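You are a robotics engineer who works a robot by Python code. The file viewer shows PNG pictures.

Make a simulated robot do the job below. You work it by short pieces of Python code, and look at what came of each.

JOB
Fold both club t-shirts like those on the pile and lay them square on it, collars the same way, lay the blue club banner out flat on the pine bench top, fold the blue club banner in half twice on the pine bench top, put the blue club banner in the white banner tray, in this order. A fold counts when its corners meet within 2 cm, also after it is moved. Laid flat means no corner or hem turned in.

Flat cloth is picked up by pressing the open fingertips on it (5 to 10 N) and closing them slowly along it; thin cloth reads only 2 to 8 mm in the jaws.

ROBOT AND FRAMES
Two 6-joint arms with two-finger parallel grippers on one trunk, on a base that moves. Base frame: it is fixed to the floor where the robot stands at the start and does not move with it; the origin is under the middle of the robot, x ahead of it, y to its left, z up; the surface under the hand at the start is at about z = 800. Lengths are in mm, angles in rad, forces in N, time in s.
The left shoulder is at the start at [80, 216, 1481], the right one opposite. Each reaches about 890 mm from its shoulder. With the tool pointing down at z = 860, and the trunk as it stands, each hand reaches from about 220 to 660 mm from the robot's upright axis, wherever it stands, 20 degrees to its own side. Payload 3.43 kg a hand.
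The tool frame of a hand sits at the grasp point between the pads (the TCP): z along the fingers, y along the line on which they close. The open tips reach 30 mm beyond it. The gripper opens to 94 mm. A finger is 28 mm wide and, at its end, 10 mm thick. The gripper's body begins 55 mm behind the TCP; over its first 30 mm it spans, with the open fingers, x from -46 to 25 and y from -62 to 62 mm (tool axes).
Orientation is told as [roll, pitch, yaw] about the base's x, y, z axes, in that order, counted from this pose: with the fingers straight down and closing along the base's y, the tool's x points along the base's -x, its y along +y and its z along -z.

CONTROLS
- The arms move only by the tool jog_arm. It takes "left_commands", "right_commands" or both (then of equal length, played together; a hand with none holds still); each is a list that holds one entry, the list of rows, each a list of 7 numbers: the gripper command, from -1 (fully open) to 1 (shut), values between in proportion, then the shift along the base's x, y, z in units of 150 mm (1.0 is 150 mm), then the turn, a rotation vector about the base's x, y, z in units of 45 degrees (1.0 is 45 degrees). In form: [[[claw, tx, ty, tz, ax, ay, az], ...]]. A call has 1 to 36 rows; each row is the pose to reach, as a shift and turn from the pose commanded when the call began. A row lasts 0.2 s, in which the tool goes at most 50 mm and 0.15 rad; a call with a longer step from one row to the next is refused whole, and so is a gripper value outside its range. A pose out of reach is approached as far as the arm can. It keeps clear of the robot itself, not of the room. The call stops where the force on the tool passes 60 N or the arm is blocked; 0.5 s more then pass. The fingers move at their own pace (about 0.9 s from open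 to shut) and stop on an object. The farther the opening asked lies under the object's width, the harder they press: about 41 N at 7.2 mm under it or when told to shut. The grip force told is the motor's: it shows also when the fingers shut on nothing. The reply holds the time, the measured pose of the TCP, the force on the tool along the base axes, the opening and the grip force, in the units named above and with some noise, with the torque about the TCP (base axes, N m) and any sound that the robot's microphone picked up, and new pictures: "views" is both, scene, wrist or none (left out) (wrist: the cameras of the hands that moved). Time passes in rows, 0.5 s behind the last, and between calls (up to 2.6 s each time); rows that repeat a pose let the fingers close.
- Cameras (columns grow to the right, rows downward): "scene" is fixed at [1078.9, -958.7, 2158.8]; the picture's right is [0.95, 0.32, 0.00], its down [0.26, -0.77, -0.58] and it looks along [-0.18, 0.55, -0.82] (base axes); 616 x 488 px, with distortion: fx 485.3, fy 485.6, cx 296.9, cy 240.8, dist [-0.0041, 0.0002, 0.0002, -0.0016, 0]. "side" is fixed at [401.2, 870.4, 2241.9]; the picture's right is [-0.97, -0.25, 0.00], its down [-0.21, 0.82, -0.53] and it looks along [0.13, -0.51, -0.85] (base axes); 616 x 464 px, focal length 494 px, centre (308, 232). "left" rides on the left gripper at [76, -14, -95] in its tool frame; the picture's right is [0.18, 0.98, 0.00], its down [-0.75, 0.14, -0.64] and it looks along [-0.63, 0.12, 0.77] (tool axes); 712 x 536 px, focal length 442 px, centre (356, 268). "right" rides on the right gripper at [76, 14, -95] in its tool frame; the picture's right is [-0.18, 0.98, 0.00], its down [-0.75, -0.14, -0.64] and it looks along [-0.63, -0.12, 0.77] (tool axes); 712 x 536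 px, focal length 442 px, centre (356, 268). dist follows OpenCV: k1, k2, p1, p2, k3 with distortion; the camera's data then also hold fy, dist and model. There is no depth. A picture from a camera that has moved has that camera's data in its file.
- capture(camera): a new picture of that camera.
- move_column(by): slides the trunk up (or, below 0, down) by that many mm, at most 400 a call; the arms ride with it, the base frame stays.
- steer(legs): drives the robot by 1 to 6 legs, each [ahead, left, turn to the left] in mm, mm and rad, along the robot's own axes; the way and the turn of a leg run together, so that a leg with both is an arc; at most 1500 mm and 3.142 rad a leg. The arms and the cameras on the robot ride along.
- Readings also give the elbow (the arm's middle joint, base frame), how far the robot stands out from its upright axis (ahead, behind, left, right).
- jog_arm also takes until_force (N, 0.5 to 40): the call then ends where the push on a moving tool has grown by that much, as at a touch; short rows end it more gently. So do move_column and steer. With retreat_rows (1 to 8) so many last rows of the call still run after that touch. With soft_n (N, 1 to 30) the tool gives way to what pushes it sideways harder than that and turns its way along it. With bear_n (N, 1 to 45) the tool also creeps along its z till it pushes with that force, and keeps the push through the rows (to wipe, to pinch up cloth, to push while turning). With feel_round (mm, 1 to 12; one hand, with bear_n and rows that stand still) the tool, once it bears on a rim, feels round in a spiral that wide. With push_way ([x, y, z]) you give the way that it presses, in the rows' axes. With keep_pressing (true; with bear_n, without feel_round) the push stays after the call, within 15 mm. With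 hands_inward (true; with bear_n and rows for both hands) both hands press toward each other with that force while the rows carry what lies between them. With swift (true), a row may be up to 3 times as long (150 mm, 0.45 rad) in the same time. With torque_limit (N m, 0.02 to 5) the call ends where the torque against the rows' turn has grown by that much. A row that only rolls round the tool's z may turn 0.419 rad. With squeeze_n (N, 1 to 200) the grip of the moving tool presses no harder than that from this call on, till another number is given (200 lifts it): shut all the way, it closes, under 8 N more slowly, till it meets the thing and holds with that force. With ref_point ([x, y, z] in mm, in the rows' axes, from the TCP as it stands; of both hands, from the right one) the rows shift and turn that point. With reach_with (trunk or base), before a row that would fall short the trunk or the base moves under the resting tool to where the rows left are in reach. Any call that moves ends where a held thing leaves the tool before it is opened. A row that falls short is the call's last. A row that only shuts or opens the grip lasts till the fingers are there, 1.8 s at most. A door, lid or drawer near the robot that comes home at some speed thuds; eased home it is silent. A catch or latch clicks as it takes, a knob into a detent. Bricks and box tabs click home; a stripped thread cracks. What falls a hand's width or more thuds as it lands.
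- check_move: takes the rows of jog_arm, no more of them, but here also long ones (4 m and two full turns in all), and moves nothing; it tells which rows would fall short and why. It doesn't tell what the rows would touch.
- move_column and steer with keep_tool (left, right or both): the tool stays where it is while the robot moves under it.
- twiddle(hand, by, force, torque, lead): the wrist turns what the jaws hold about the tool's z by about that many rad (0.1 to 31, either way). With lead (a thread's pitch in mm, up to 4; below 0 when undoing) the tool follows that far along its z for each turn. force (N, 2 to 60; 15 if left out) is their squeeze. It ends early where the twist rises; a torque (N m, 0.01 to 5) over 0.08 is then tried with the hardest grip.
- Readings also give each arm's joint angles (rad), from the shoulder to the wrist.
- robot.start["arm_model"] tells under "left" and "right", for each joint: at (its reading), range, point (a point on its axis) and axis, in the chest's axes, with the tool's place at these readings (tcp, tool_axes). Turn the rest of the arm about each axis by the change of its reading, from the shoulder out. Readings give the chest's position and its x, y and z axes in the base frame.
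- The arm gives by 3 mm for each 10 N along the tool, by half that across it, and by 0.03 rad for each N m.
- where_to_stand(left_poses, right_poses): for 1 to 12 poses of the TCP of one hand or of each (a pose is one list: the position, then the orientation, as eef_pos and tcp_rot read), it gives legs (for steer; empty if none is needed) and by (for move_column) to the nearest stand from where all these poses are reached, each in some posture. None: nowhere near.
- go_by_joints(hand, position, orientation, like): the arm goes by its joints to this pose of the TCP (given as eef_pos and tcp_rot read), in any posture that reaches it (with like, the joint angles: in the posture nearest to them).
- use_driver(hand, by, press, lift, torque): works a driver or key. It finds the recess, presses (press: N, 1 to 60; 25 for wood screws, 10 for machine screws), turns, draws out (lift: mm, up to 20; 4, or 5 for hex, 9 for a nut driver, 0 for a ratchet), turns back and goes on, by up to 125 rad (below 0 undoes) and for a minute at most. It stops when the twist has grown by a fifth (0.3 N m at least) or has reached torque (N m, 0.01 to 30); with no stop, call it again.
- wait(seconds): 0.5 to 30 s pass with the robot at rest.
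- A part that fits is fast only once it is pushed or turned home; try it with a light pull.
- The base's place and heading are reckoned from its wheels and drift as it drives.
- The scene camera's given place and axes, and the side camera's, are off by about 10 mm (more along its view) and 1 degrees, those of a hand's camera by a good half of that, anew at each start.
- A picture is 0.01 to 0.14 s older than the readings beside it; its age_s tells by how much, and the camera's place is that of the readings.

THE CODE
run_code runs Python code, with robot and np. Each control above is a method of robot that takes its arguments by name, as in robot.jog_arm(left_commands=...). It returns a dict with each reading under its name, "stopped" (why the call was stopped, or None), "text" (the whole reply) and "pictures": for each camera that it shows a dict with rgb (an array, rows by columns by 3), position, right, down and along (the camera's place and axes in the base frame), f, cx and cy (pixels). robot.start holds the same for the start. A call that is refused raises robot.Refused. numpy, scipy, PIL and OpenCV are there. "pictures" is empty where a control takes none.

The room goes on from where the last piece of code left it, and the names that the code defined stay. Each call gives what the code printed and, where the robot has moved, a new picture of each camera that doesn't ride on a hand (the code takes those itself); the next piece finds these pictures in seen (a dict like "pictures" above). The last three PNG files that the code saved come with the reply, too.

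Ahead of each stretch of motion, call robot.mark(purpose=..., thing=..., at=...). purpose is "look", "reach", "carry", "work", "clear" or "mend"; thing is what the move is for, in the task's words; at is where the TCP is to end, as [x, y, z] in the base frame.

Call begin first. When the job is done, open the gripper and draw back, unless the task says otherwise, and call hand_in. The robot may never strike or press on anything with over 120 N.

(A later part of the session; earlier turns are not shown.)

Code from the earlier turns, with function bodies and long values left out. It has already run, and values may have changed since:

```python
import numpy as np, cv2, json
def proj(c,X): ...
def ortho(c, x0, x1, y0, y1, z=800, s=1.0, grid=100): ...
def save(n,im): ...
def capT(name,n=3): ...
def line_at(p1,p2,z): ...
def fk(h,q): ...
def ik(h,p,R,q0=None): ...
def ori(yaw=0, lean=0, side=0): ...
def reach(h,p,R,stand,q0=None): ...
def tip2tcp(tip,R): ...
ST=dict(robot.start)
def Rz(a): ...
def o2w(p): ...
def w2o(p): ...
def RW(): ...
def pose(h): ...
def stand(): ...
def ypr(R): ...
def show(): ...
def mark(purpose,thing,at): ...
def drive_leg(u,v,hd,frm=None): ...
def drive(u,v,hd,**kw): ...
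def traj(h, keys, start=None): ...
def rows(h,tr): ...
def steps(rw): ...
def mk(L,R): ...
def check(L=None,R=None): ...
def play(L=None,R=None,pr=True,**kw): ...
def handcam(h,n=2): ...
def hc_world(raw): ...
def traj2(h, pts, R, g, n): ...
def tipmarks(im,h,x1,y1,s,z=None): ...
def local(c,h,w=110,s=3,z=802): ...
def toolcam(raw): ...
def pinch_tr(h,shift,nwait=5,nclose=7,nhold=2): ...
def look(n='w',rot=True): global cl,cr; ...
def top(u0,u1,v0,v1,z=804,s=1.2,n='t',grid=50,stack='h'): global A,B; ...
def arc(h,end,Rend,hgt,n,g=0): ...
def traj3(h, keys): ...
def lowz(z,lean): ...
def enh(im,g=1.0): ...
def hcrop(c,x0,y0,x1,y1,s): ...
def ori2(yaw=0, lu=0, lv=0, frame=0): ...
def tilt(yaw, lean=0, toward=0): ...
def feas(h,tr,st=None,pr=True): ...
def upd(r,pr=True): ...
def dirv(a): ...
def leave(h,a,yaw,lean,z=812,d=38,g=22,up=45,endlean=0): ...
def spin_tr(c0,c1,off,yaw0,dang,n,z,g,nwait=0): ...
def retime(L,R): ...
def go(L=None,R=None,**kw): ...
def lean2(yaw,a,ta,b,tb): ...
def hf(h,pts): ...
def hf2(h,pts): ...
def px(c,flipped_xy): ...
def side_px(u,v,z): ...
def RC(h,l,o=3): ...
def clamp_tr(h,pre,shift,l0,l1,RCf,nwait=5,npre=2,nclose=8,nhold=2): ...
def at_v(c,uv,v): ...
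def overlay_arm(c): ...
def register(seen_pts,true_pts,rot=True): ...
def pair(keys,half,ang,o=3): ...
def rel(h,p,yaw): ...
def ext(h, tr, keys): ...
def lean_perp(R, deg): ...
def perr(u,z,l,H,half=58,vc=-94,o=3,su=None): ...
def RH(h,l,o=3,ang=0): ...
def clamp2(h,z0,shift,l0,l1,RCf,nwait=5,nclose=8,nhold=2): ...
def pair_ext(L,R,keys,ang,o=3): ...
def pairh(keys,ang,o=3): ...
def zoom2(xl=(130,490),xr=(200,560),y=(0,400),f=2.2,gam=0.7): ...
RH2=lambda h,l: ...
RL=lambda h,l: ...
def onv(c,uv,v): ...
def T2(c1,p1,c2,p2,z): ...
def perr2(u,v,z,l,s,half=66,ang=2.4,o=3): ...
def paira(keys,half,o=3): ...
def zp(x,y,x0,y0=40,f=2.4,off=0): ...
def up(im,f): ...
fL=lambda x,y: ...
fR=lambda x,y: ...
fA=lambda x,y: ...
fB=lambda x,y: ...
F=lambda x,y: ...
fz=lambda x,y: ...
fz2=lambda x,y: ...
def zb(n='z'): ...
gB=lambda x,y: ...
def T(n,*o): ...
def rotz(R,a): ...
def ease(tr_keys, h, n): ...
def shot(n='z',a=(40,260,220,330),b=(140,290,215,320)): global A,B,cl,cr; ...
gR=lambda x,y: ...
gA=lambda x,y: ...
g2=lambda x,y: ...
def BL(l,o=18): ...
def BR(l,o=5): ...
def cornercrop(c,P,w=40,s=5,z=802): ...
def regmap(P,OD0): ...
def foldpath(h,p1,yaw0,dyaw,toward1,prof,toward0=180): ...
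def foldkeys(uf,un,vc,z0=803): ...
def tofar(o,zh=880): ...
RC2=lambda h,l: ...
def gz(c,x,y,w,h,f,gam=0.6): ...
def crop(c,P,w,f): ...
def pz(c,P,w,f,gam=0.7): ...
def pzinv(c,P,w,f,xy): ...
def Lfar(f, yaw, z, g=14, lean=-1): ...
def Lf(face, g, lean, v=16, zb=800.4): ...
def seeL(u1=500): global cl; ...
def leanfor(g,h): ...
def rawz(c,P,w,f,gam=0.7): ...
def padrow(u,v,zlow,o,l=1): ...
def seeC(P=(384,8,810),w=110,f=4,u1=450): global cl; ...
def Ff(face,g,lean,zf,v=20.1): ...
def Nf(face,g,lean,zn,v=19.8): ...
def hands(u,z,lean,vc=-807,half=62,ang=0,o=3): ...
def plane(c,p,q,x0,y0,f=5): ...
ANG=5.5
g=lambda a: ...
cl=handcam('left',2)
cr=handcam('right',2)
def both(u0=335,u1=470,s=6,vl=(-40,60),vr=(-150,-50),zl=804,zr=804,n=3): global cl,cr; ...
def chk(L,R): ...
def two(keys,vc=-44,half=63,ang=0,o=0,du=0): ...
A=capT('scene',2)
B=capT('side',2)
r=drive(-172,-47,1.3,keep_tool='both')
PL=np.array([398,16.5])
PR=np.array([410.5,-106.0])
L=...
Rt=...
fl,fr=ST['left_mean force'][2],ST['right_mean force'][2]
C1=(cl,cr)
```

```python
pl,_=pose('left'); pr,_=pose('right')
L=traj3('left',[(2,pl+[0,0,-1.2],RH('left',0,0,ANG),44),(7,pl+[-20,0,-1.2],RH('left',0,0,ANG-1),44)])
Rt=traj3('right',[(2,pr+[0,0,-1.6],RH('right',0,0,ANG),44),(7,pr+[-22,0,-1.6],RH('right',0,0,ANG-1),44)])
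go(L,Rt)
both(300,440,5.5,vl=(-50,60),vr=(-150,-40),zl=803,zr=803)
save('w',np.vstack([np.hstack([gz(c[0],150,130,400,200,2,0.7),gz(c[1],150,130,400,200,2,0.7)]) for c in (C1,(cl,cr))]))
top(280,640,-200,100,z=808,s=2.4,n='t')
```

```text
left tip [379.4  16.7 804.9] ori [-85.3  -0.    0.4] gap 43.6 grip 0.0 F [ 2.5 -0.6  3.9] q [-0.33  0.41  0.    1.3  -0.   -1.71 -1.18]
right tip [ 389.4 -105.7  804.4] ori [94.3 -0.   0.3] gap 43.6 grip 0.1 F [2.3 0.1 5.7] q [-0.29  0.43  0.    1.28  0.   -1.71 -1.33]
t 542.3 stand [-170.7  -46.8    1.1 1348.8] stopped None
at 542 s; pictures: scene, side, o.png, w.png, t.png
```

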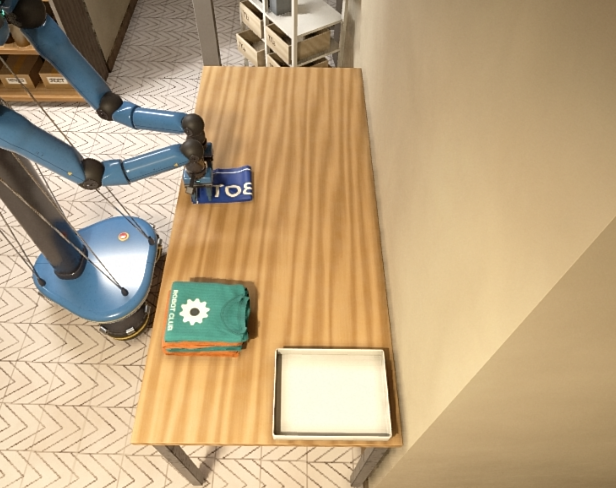

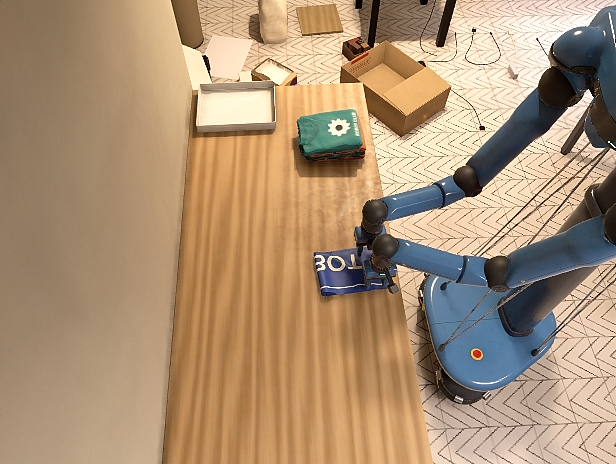

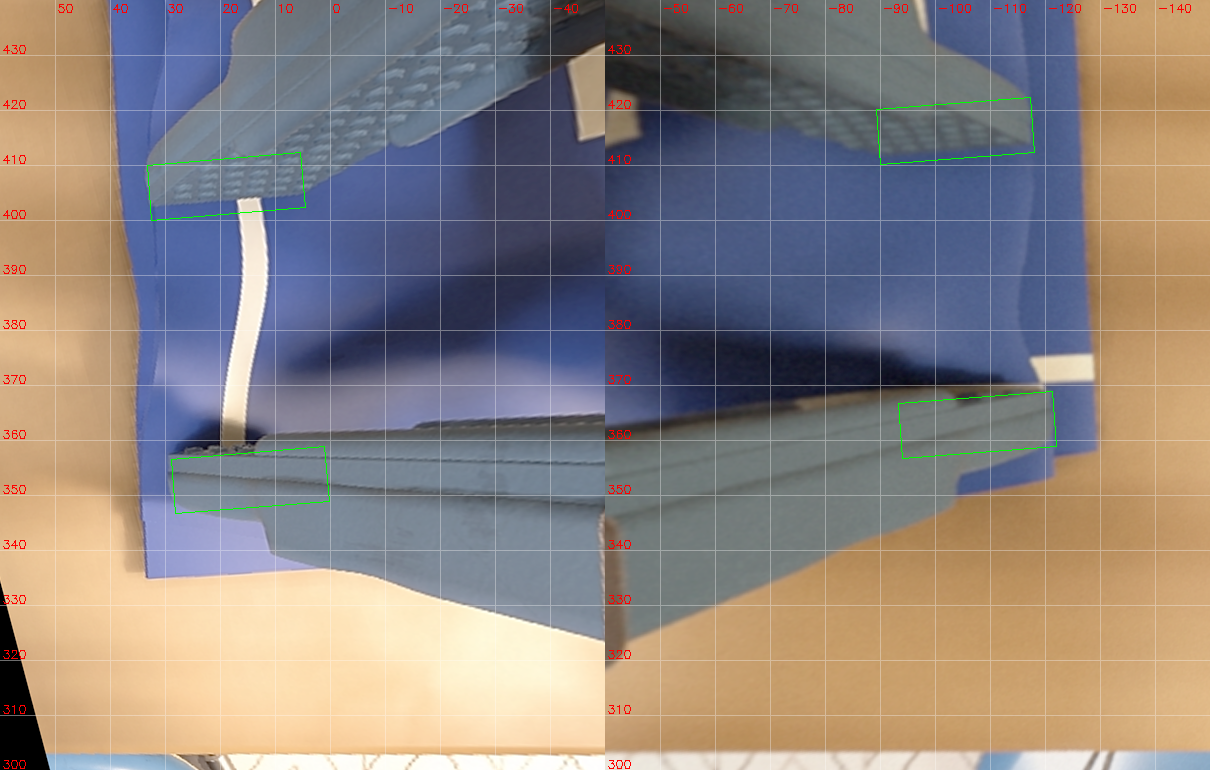

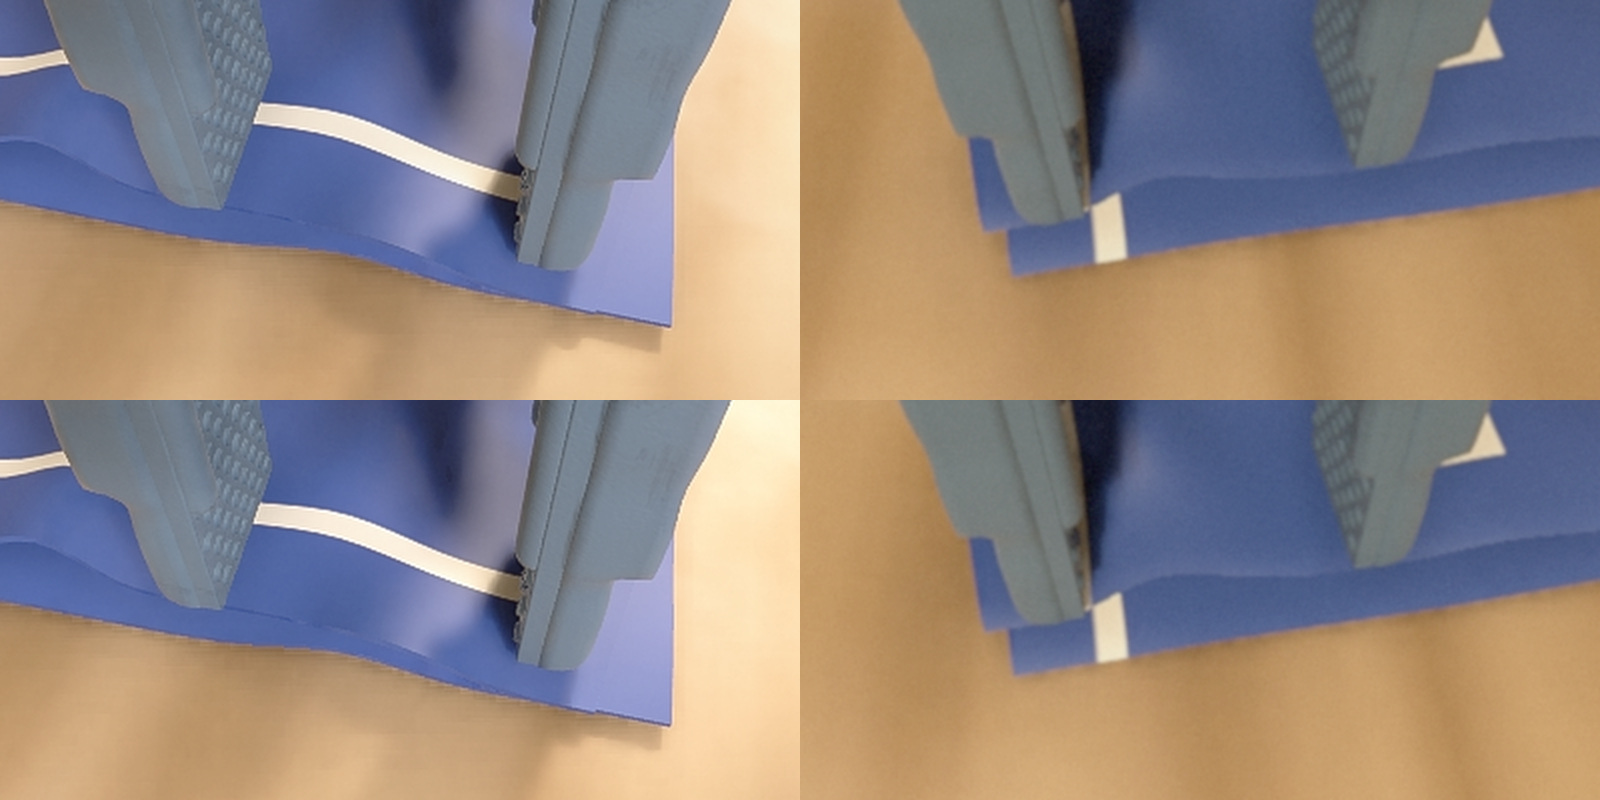

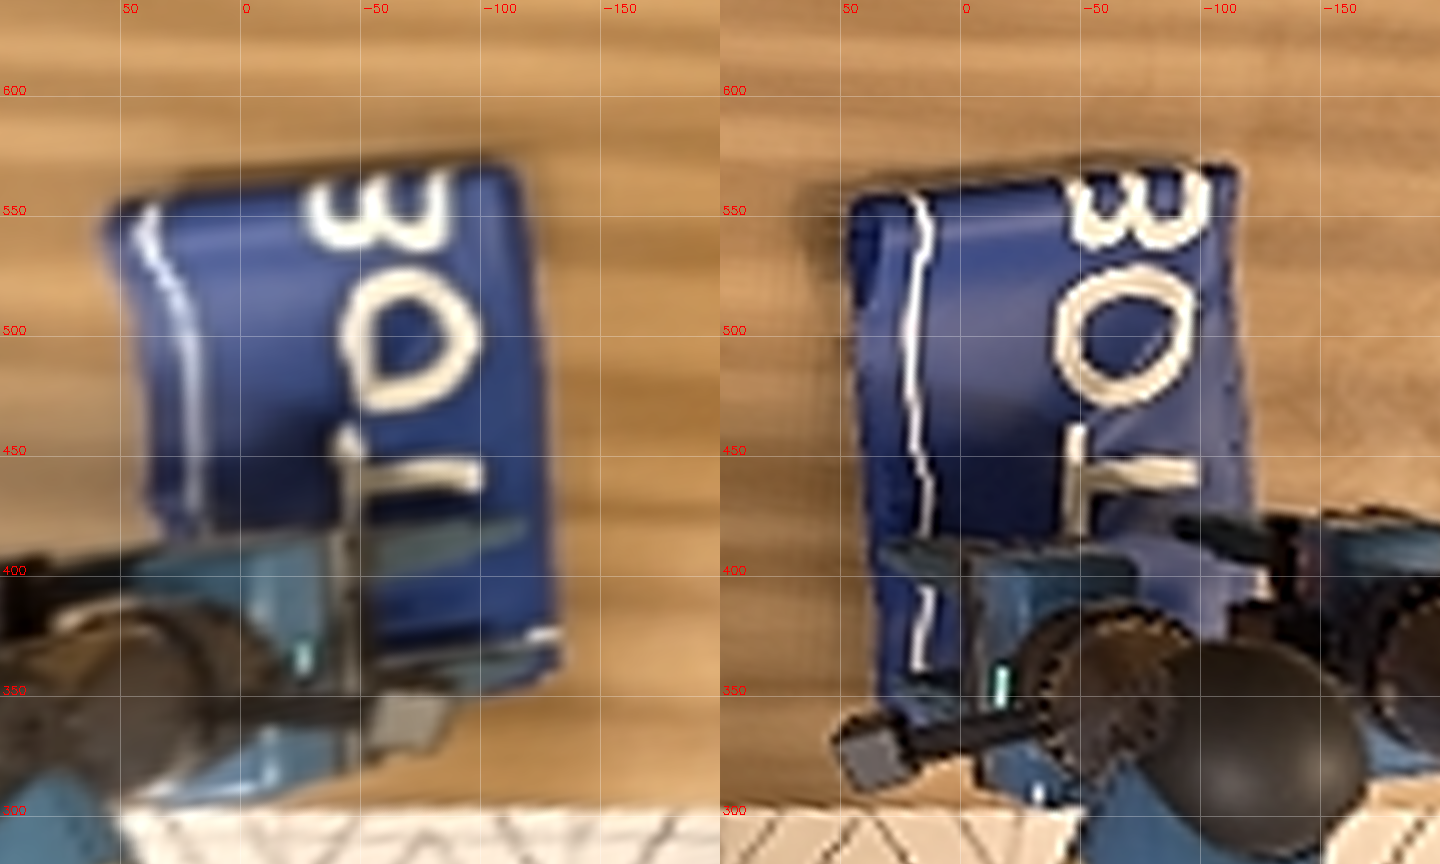

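```python
pl,_=pose('left'); pr,_=pose('right')
go(ease(((308.5,16.7,pl[2]),RH('left',0,0,1),44),'left',10),ease(((309.8,-105.7,pr[2]),RH('right',0,0,1),44),'right',10))
both(240,380,5.5,vl=(-50,60),vr=(-150,-40),zl=800.4,zr=800.4)
top(220,580,-200,100,z=808,s=2.4,n='t')
```

```text
left tip [308.   16.4 804.6] ori [-89.    0.1  -0. ] gap 43.9 grip 0.7 F [ 4.2 -0.5  3.4] q [-0.38  0.22  0.    1.58  0.   -1.8  -1.19]
right tip [ 309.4 -105.8  803.1] ori [91.2 -0.2 -0.5] gap 43.9 grip 1.0 F [1.6 1.2 3.9] q [-0.36  0.2   0.    1.61 -0.01 -1.8  -1.22]
t 544.5 stand [-170.7  -46.8    1.1 1348.8] stopped None
at 545 s; pictures: scene, side, o.png, w.png, t.png
```

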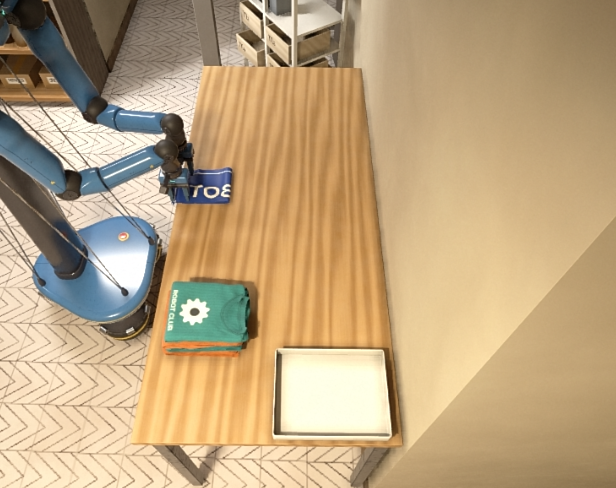

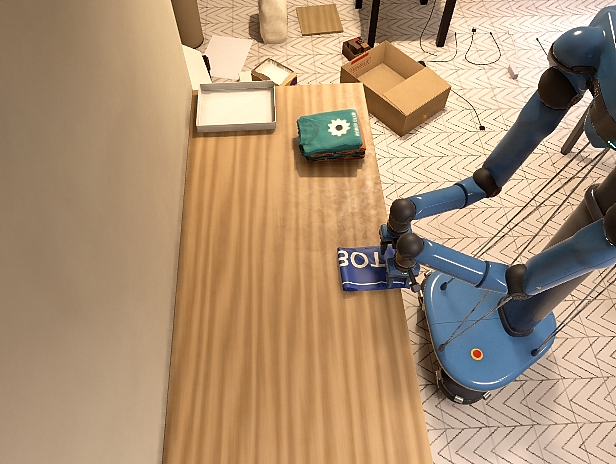

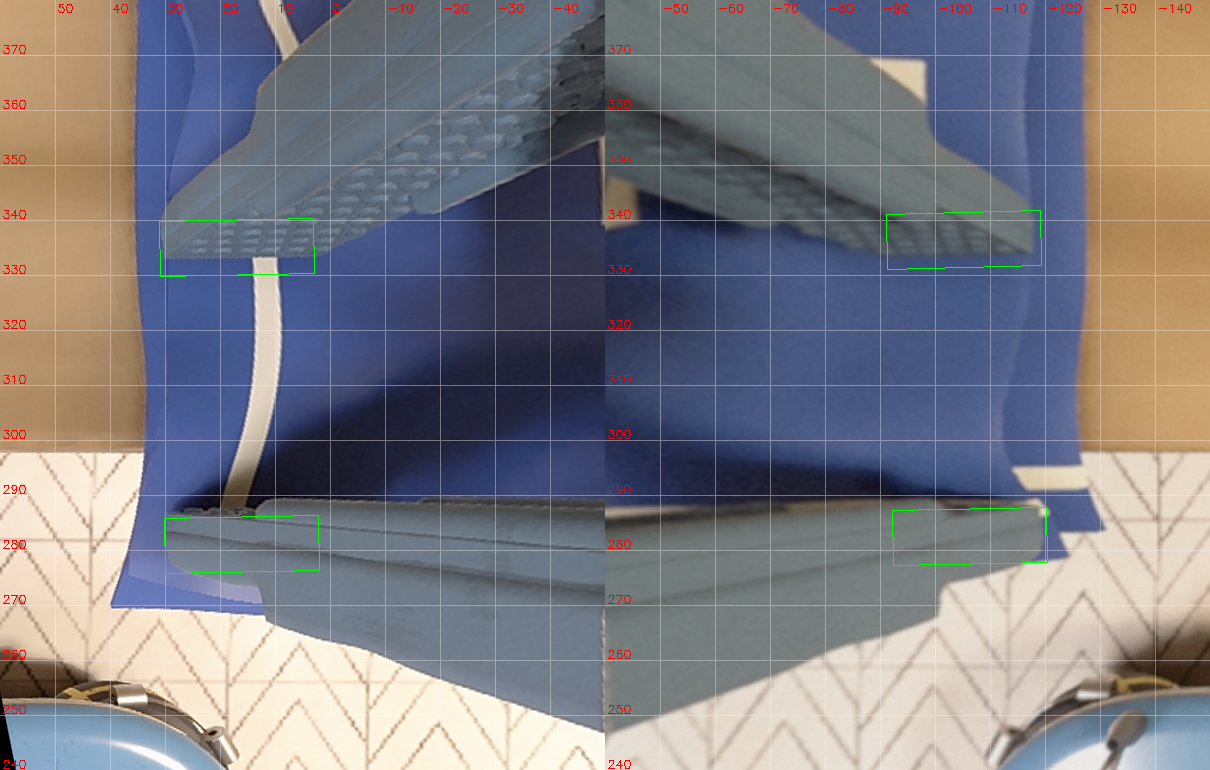

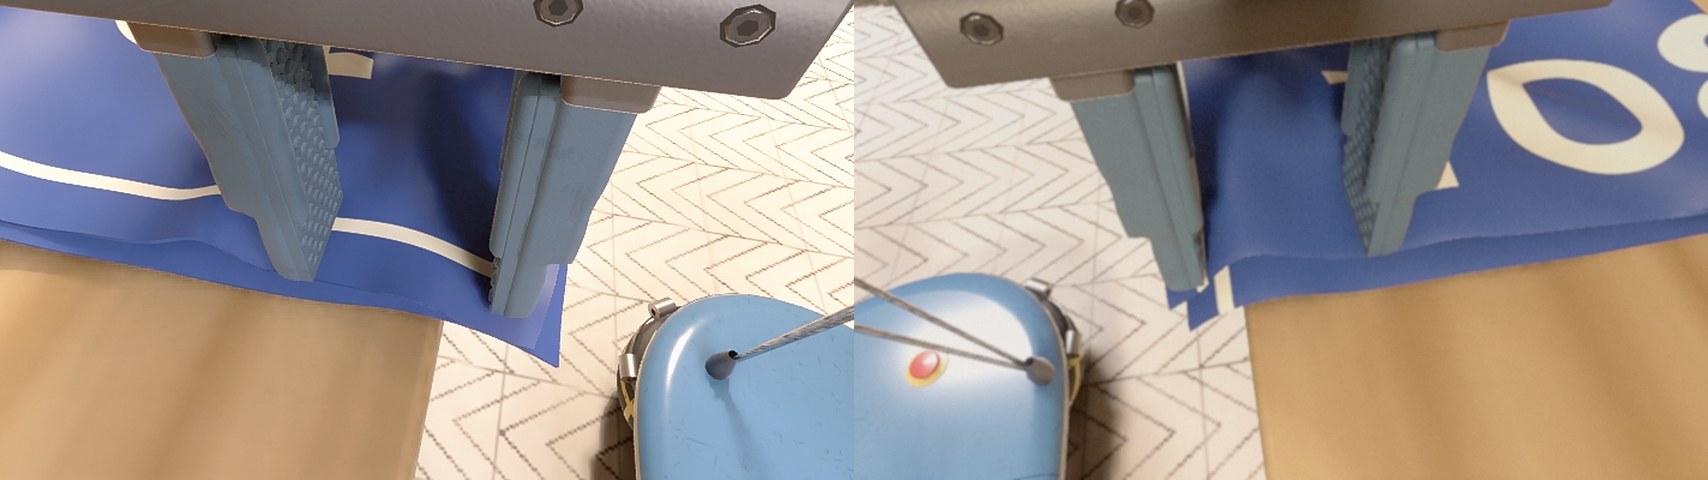

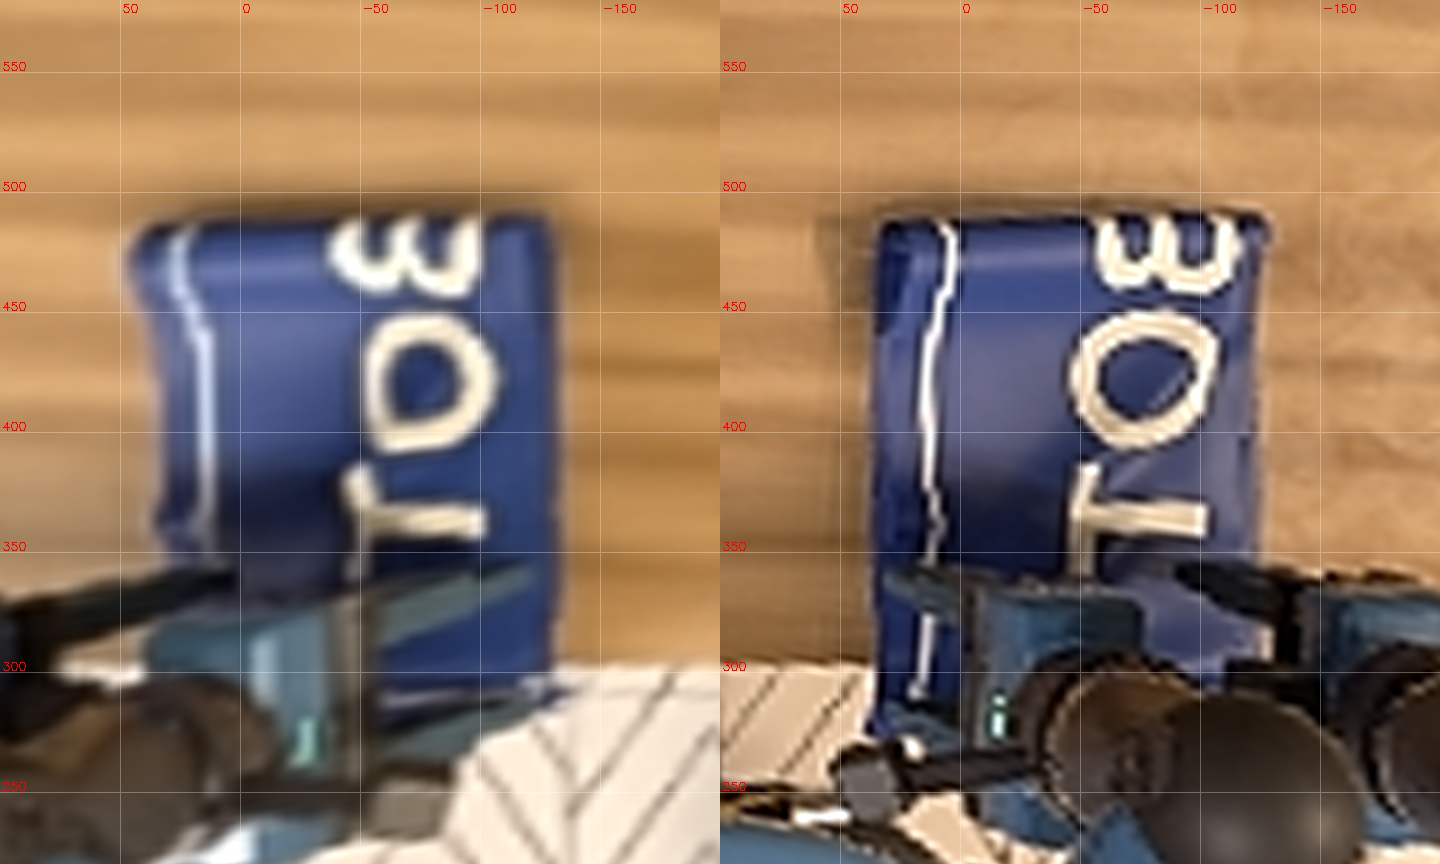

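```python
pl,_=pose('left'); pr,_=pose('right')
def edge(h,v,p0):
    return traj3(h,[(2,p0+[-3,0,0],RH(h,0,0,1),44),(4,(304,v,818),RH(h,3,0,0.5),46),(7,(292,v,838),RH(h,22,0,0),54),(10,(270,v,836),RH(h,46,0,0),60),(14,(257,v,817),RH(h,75,0,0),60),(17,(264,v,804),RH(h,89,0,0),60),(21,(286,v,803),RH(h,90,0,0),60)])
L=edge('left',19,pl); Rt=edge('right',-105,pr)
print(chk(*retime(L,Rt))[:600])
for p,R,g in L[::2]: print(p.round(0),(p+R[:,1]*g/2).round(0),(p-R[:,1]*g/2).round(0))
```

```text
every row is in reach
[306.  16. 805.] [328.  17. 805.] [284.  16. 805.]
[305.  18. 810.] [327.  18. 810.] [282.  17. 809.]
[302.  19. 826.] [326.  19. 830.] [278.  19. 822.]
[292.  19. 838.] [317.  19. 848.] [267.  19. 828.]
[277.  19. 837.] [299.  19. 855.] [254.  19. 819.]
[265.  19. 833.] [283.  19. 857.] [247.  19. 809.]
[258.  19. 822.] [270.  19. 850.] [247.  19. 795.]
[258.  19. 812.] [263.  19. 841.] [253.  19. 782.]
[264.  19. 804.] [265.  19. 834.] [263.  19. 774.]
[273.  19. 803.] [273.  19. 833.] [273.  19. 773.]
[286.  19. 803.] [286.  19. 833.] [286.  19. 773.]
at 545 s; pictures: scene, side
```

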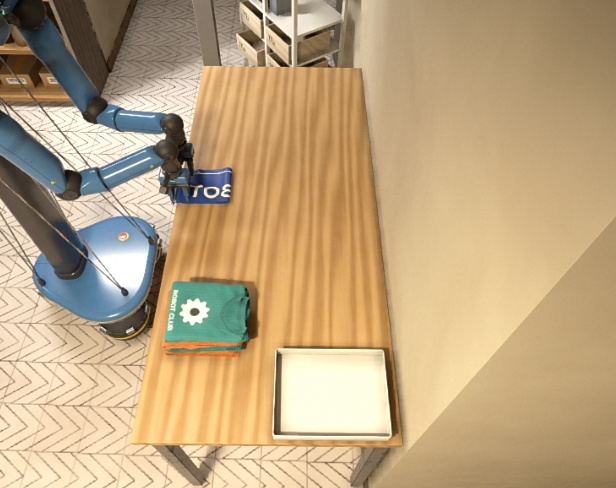

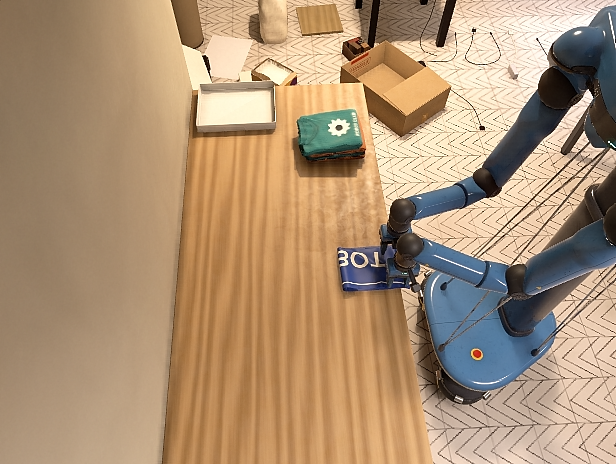

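```python
mark('reach','blue club banner',(264,19,803))
go(L,Rt)
cl=handcam('left',3); cr=handcam('right',3)
def upr(c,h):
    # picture turned so that up is up for a level hand
    im=(255*(c['rgb']/255.)**0.7).astype(np.uint8)
    return np.rot90(im,1 if h=='left' else -1)
save('w',np.hstack([upr(cl,'left'),upr(cr,'right')]))
print(cl['position'],cr['position'])
top(220,580,-200,100,z=803,s=2.4,n='t')
```

```text
left tip [285.6  19.1 800.3] ori [-90.2  -0.2  89.3] gap 59.7 grip 0.0 F [2.3 1.3 1.6] q [-0.82 -0.24  0.    1.31 -2.   -0.91  0.64]
right tip [ 285.8 -105.2  800.9] ori [ 90.1   0.1 -89.7] gap 60.7 grip 0.1 F [ 0.1 -0.7  2. ] q [-0.82 -0.25  0.    1.31 -1.97 -0.94  0.64]
t 549.1 stand [-170.7  -46.8    1.1 1348.8] stopped None
[164.87517409  91.50105078 784.6632176 ] [ 157.43963537 -186.8141134   786.8480853 ]
at 549 s; pictures: scene, side, w.png, t.png
```

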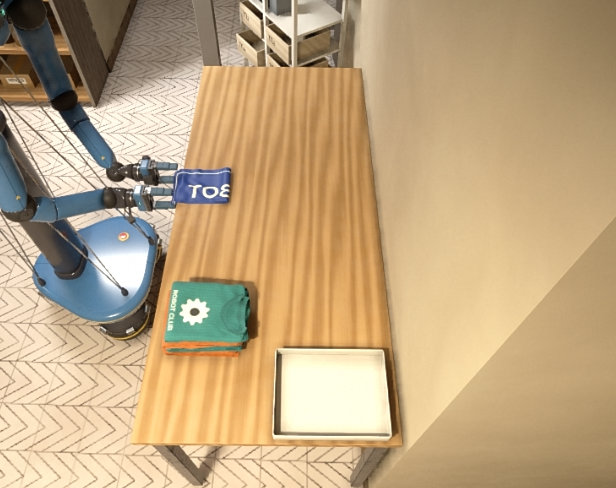

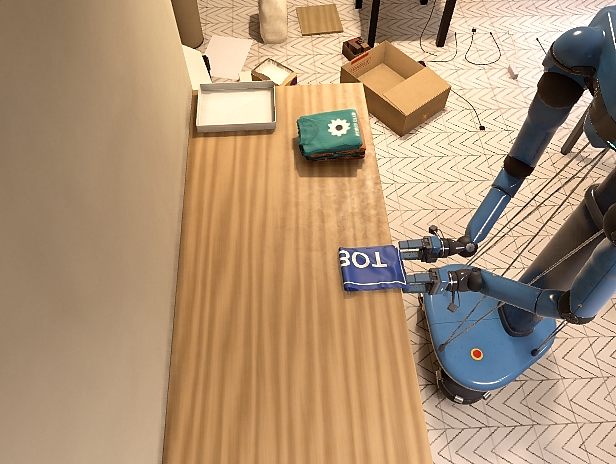

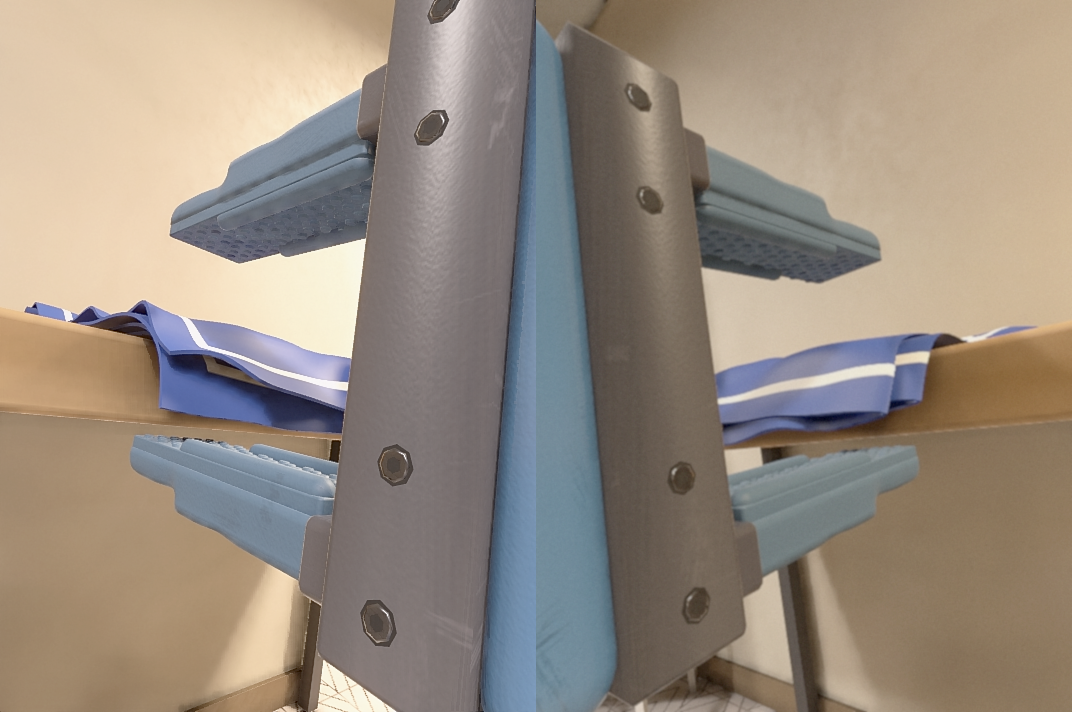

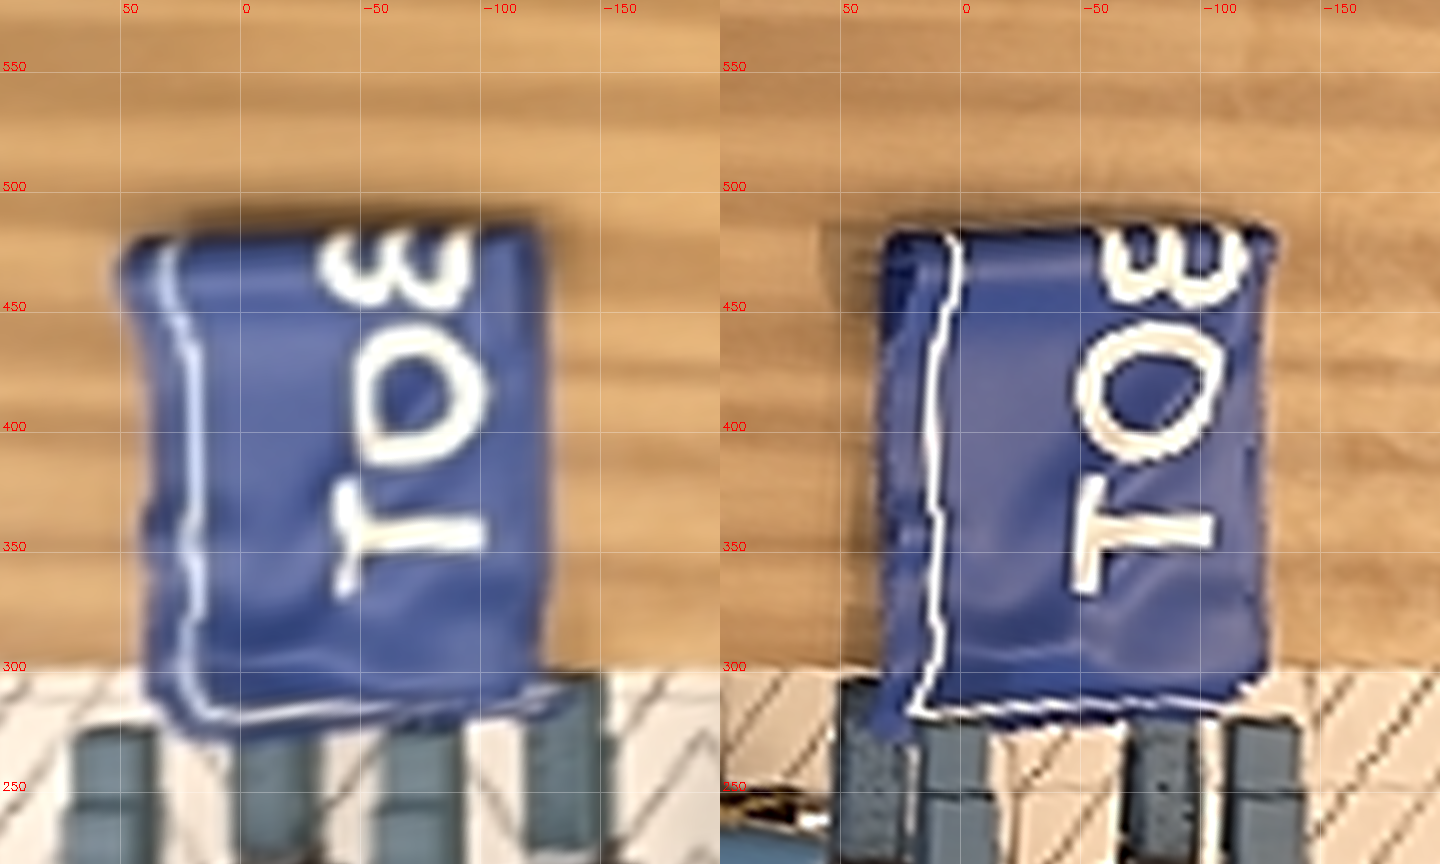

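```python
def sidev(c,h,v,u0=240,u1=350,z0=760,z1=840,s=8):
    us=np.arange(u0,u1,1/s); zs=np.arange(z1,z0,-1/s); U,Z=np.meshgrid(us,zs); W=np.stack([U,np.full_like(U,v),Z],-1)
    uv=proj(c,W).astype(np.float32); im=cv2.remap(np.ascontiguousarray(c['rgb']),uv[...,0],uv[...,1],cv2.INTER_CUBIC)
    im=(255*(im/255.)**0.7).astype(np.uint8); ov=im.copy()
    for x in range(int(np.ceil(u0/10)*10),int(u1),10): cv2.line(ov,(int((x-u0)*s),0),(int((x-u0)*s),im.shape[0]),(255,255,255),1)
    for z in range(int(np.ceil(z0/10)*10),int(z1),10): cv2.line(ov,(0,int((z1-z)*s)),(im.shape[1],int((z1-z)*s)),(255,255,255),1)
    im=cv2.addWeighted(ov,0.3,im,0.7,0)
    for x in range(int(np.ceil(u0/10)*10),int(u1),10): cv2.putText(im,str(x),(int((x-u0)*s)+2,12),0,0.4,(255,0,0),1)
    for z in range(int(np.ceil(z0/10)*10),int(z1),10): cv2.putText(im,str(z),(2,int((z1-z)*s)-2),0,0.4,(255,0,0),1)
    p,R=pose(h); g=ST[h+'_finger_gap']
    for sg in(-1,1):
        q=[p+R[:,1]*sg*(g/2+b)-R[:,2]*a for a,b in((40,0),(0,0),(0,10))]
        cv2.polylines(im,[np.int32([[(w[0]-u0)*s,(z1-w[2])*s] for w in q])],False,(0,255,0),1)
    return im
cl=handcam('left',5); cr=handcam('right',5)
save('a',np.hstack([sidev(cl,'left',33.5),sidev(cr,'right',-119)]))
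save('b',np.hstack([up(upr(cl,'left')[270:470,80:350],3),up(upr(cr,'right')[290:490,170:440],3)]))
```

```text
at 549 s; pictures: a.png, b.png
```

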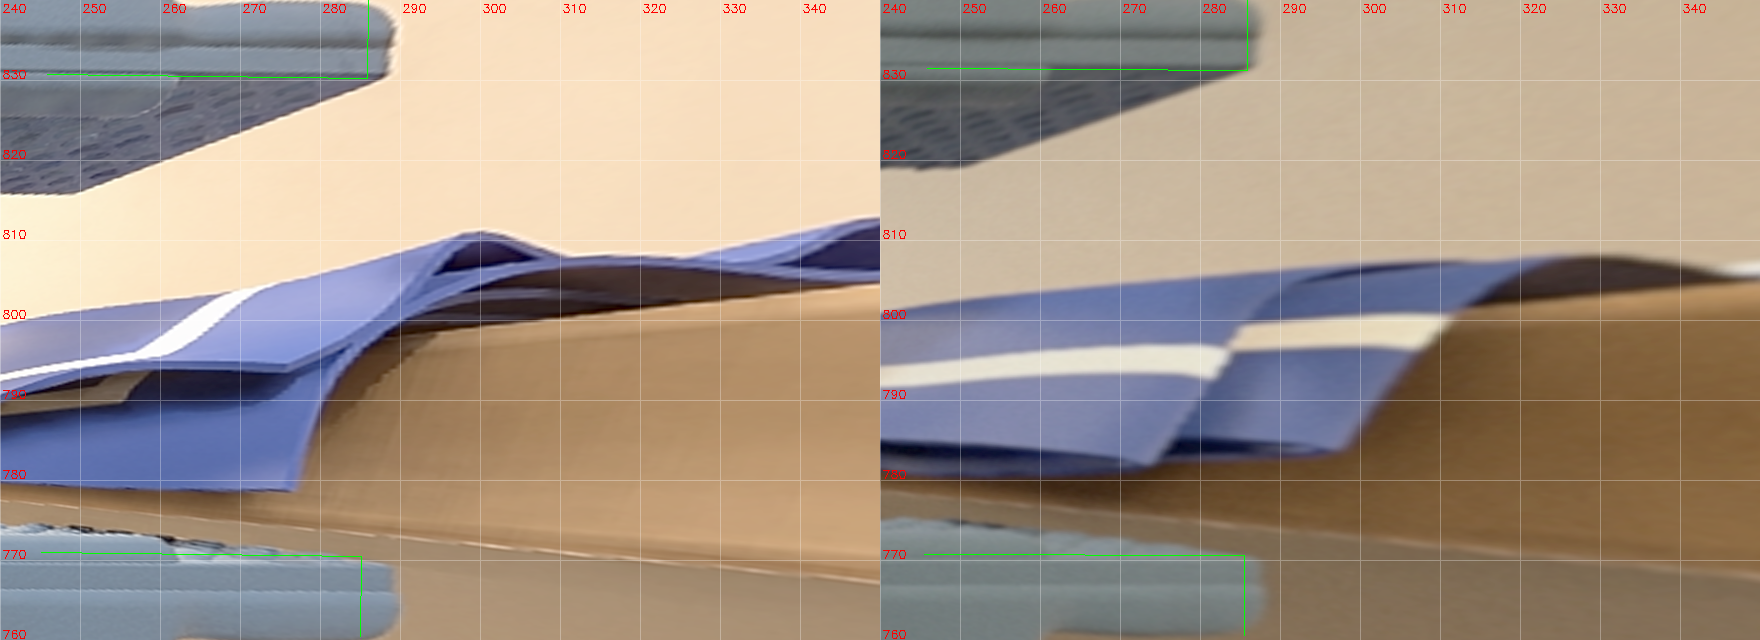

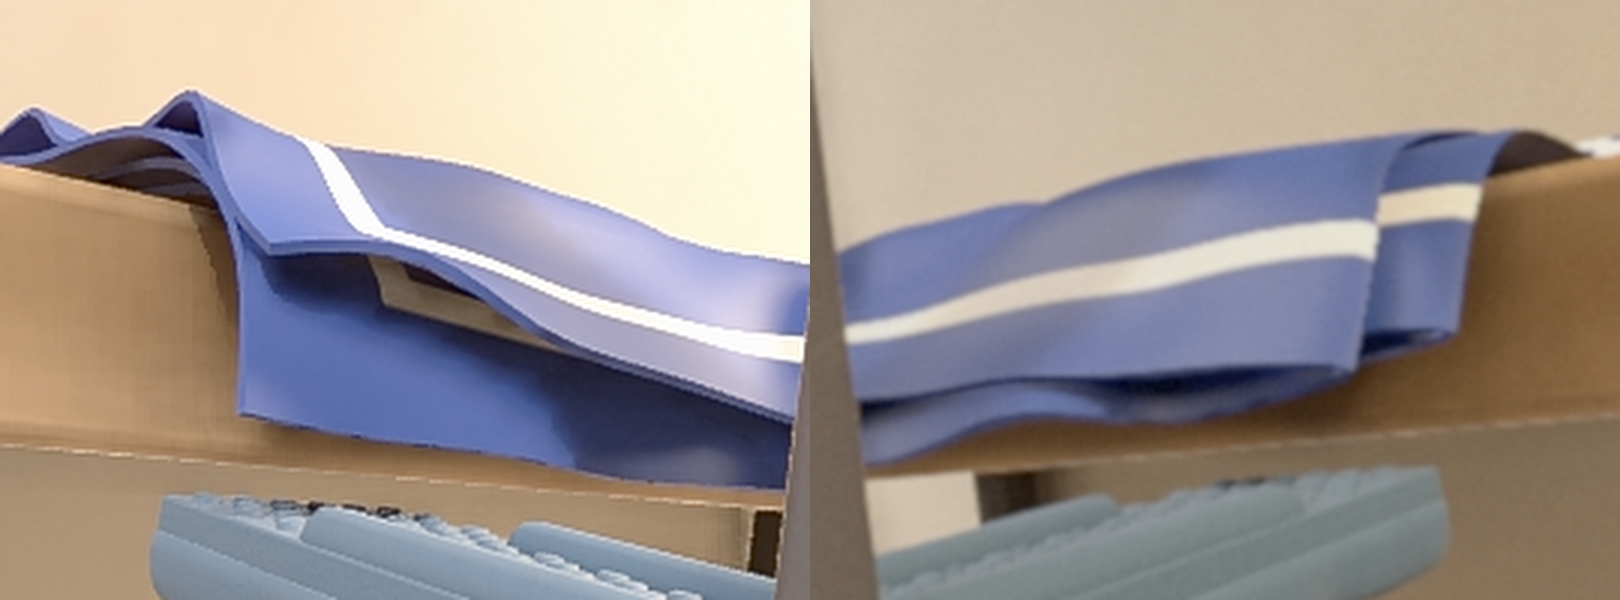

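```python
def scoop(h,v):
    R=RH(h,90,0,0)
    tr=traj3(h,[(4,(293.5,v,802),R,52),(6,(292,v,802.5),R,45),(9,(286.5,v,803.5),R,35),(12,(283,v,804.5),R,24),(15,(282,v,805.8),R,12.5),(16,(282,v,805.8),R,12.5)])
    gs=[t[2] for t in tr]; gs=gs[1:]+gs[-1:]
    return [(p,R,g) for (p,R,_),g in zip(tr,gs)]
mark('reach','blue club banner',(252,19,806))
go(scoop('left',19),scoop('right',-105))
def seeS(vl=33.5,vr=-119,**kw):
    global cl,cr
    cl=handcam('left',4); cr=handcam('right',4)
    save('a',np.hstack([sidev(cl,'left',vl,**kw),sidev(cr,'right',vr,**kw)]))
    save('b',np.hstack([up(upr(cl,'left')[250:450,80:350],3),up(upr(cr,'right')[270:470,170:440],3)]))
seeS(); top(220,580,-200,100,z=803,s=2.4,n='t')
```

```text
left tip [281.4  19.2 806.1] ori [-89.7  -0.3  90.2] gap 10.6 grip 0.0 F [0.7 2.6 0.7] q [-0.84 -0.25  0.    1.33 -1.98 -0.94  0.63]
right tip [ 281.4 -105.3  805.8] ori [ 90.1   0.1 -89.9] gap 12.9 grip 0.0 F [ 1.3 -1.1 -0.7] q [-0.84 -0.26  0.    1.34 -1.96 -0.96  0.62]
t 558.5 stand [-170.7  -46.8    1.1 1348.8] stopped None
at 558 s; pictures: scene, side, a.png, b.png, t.png
```

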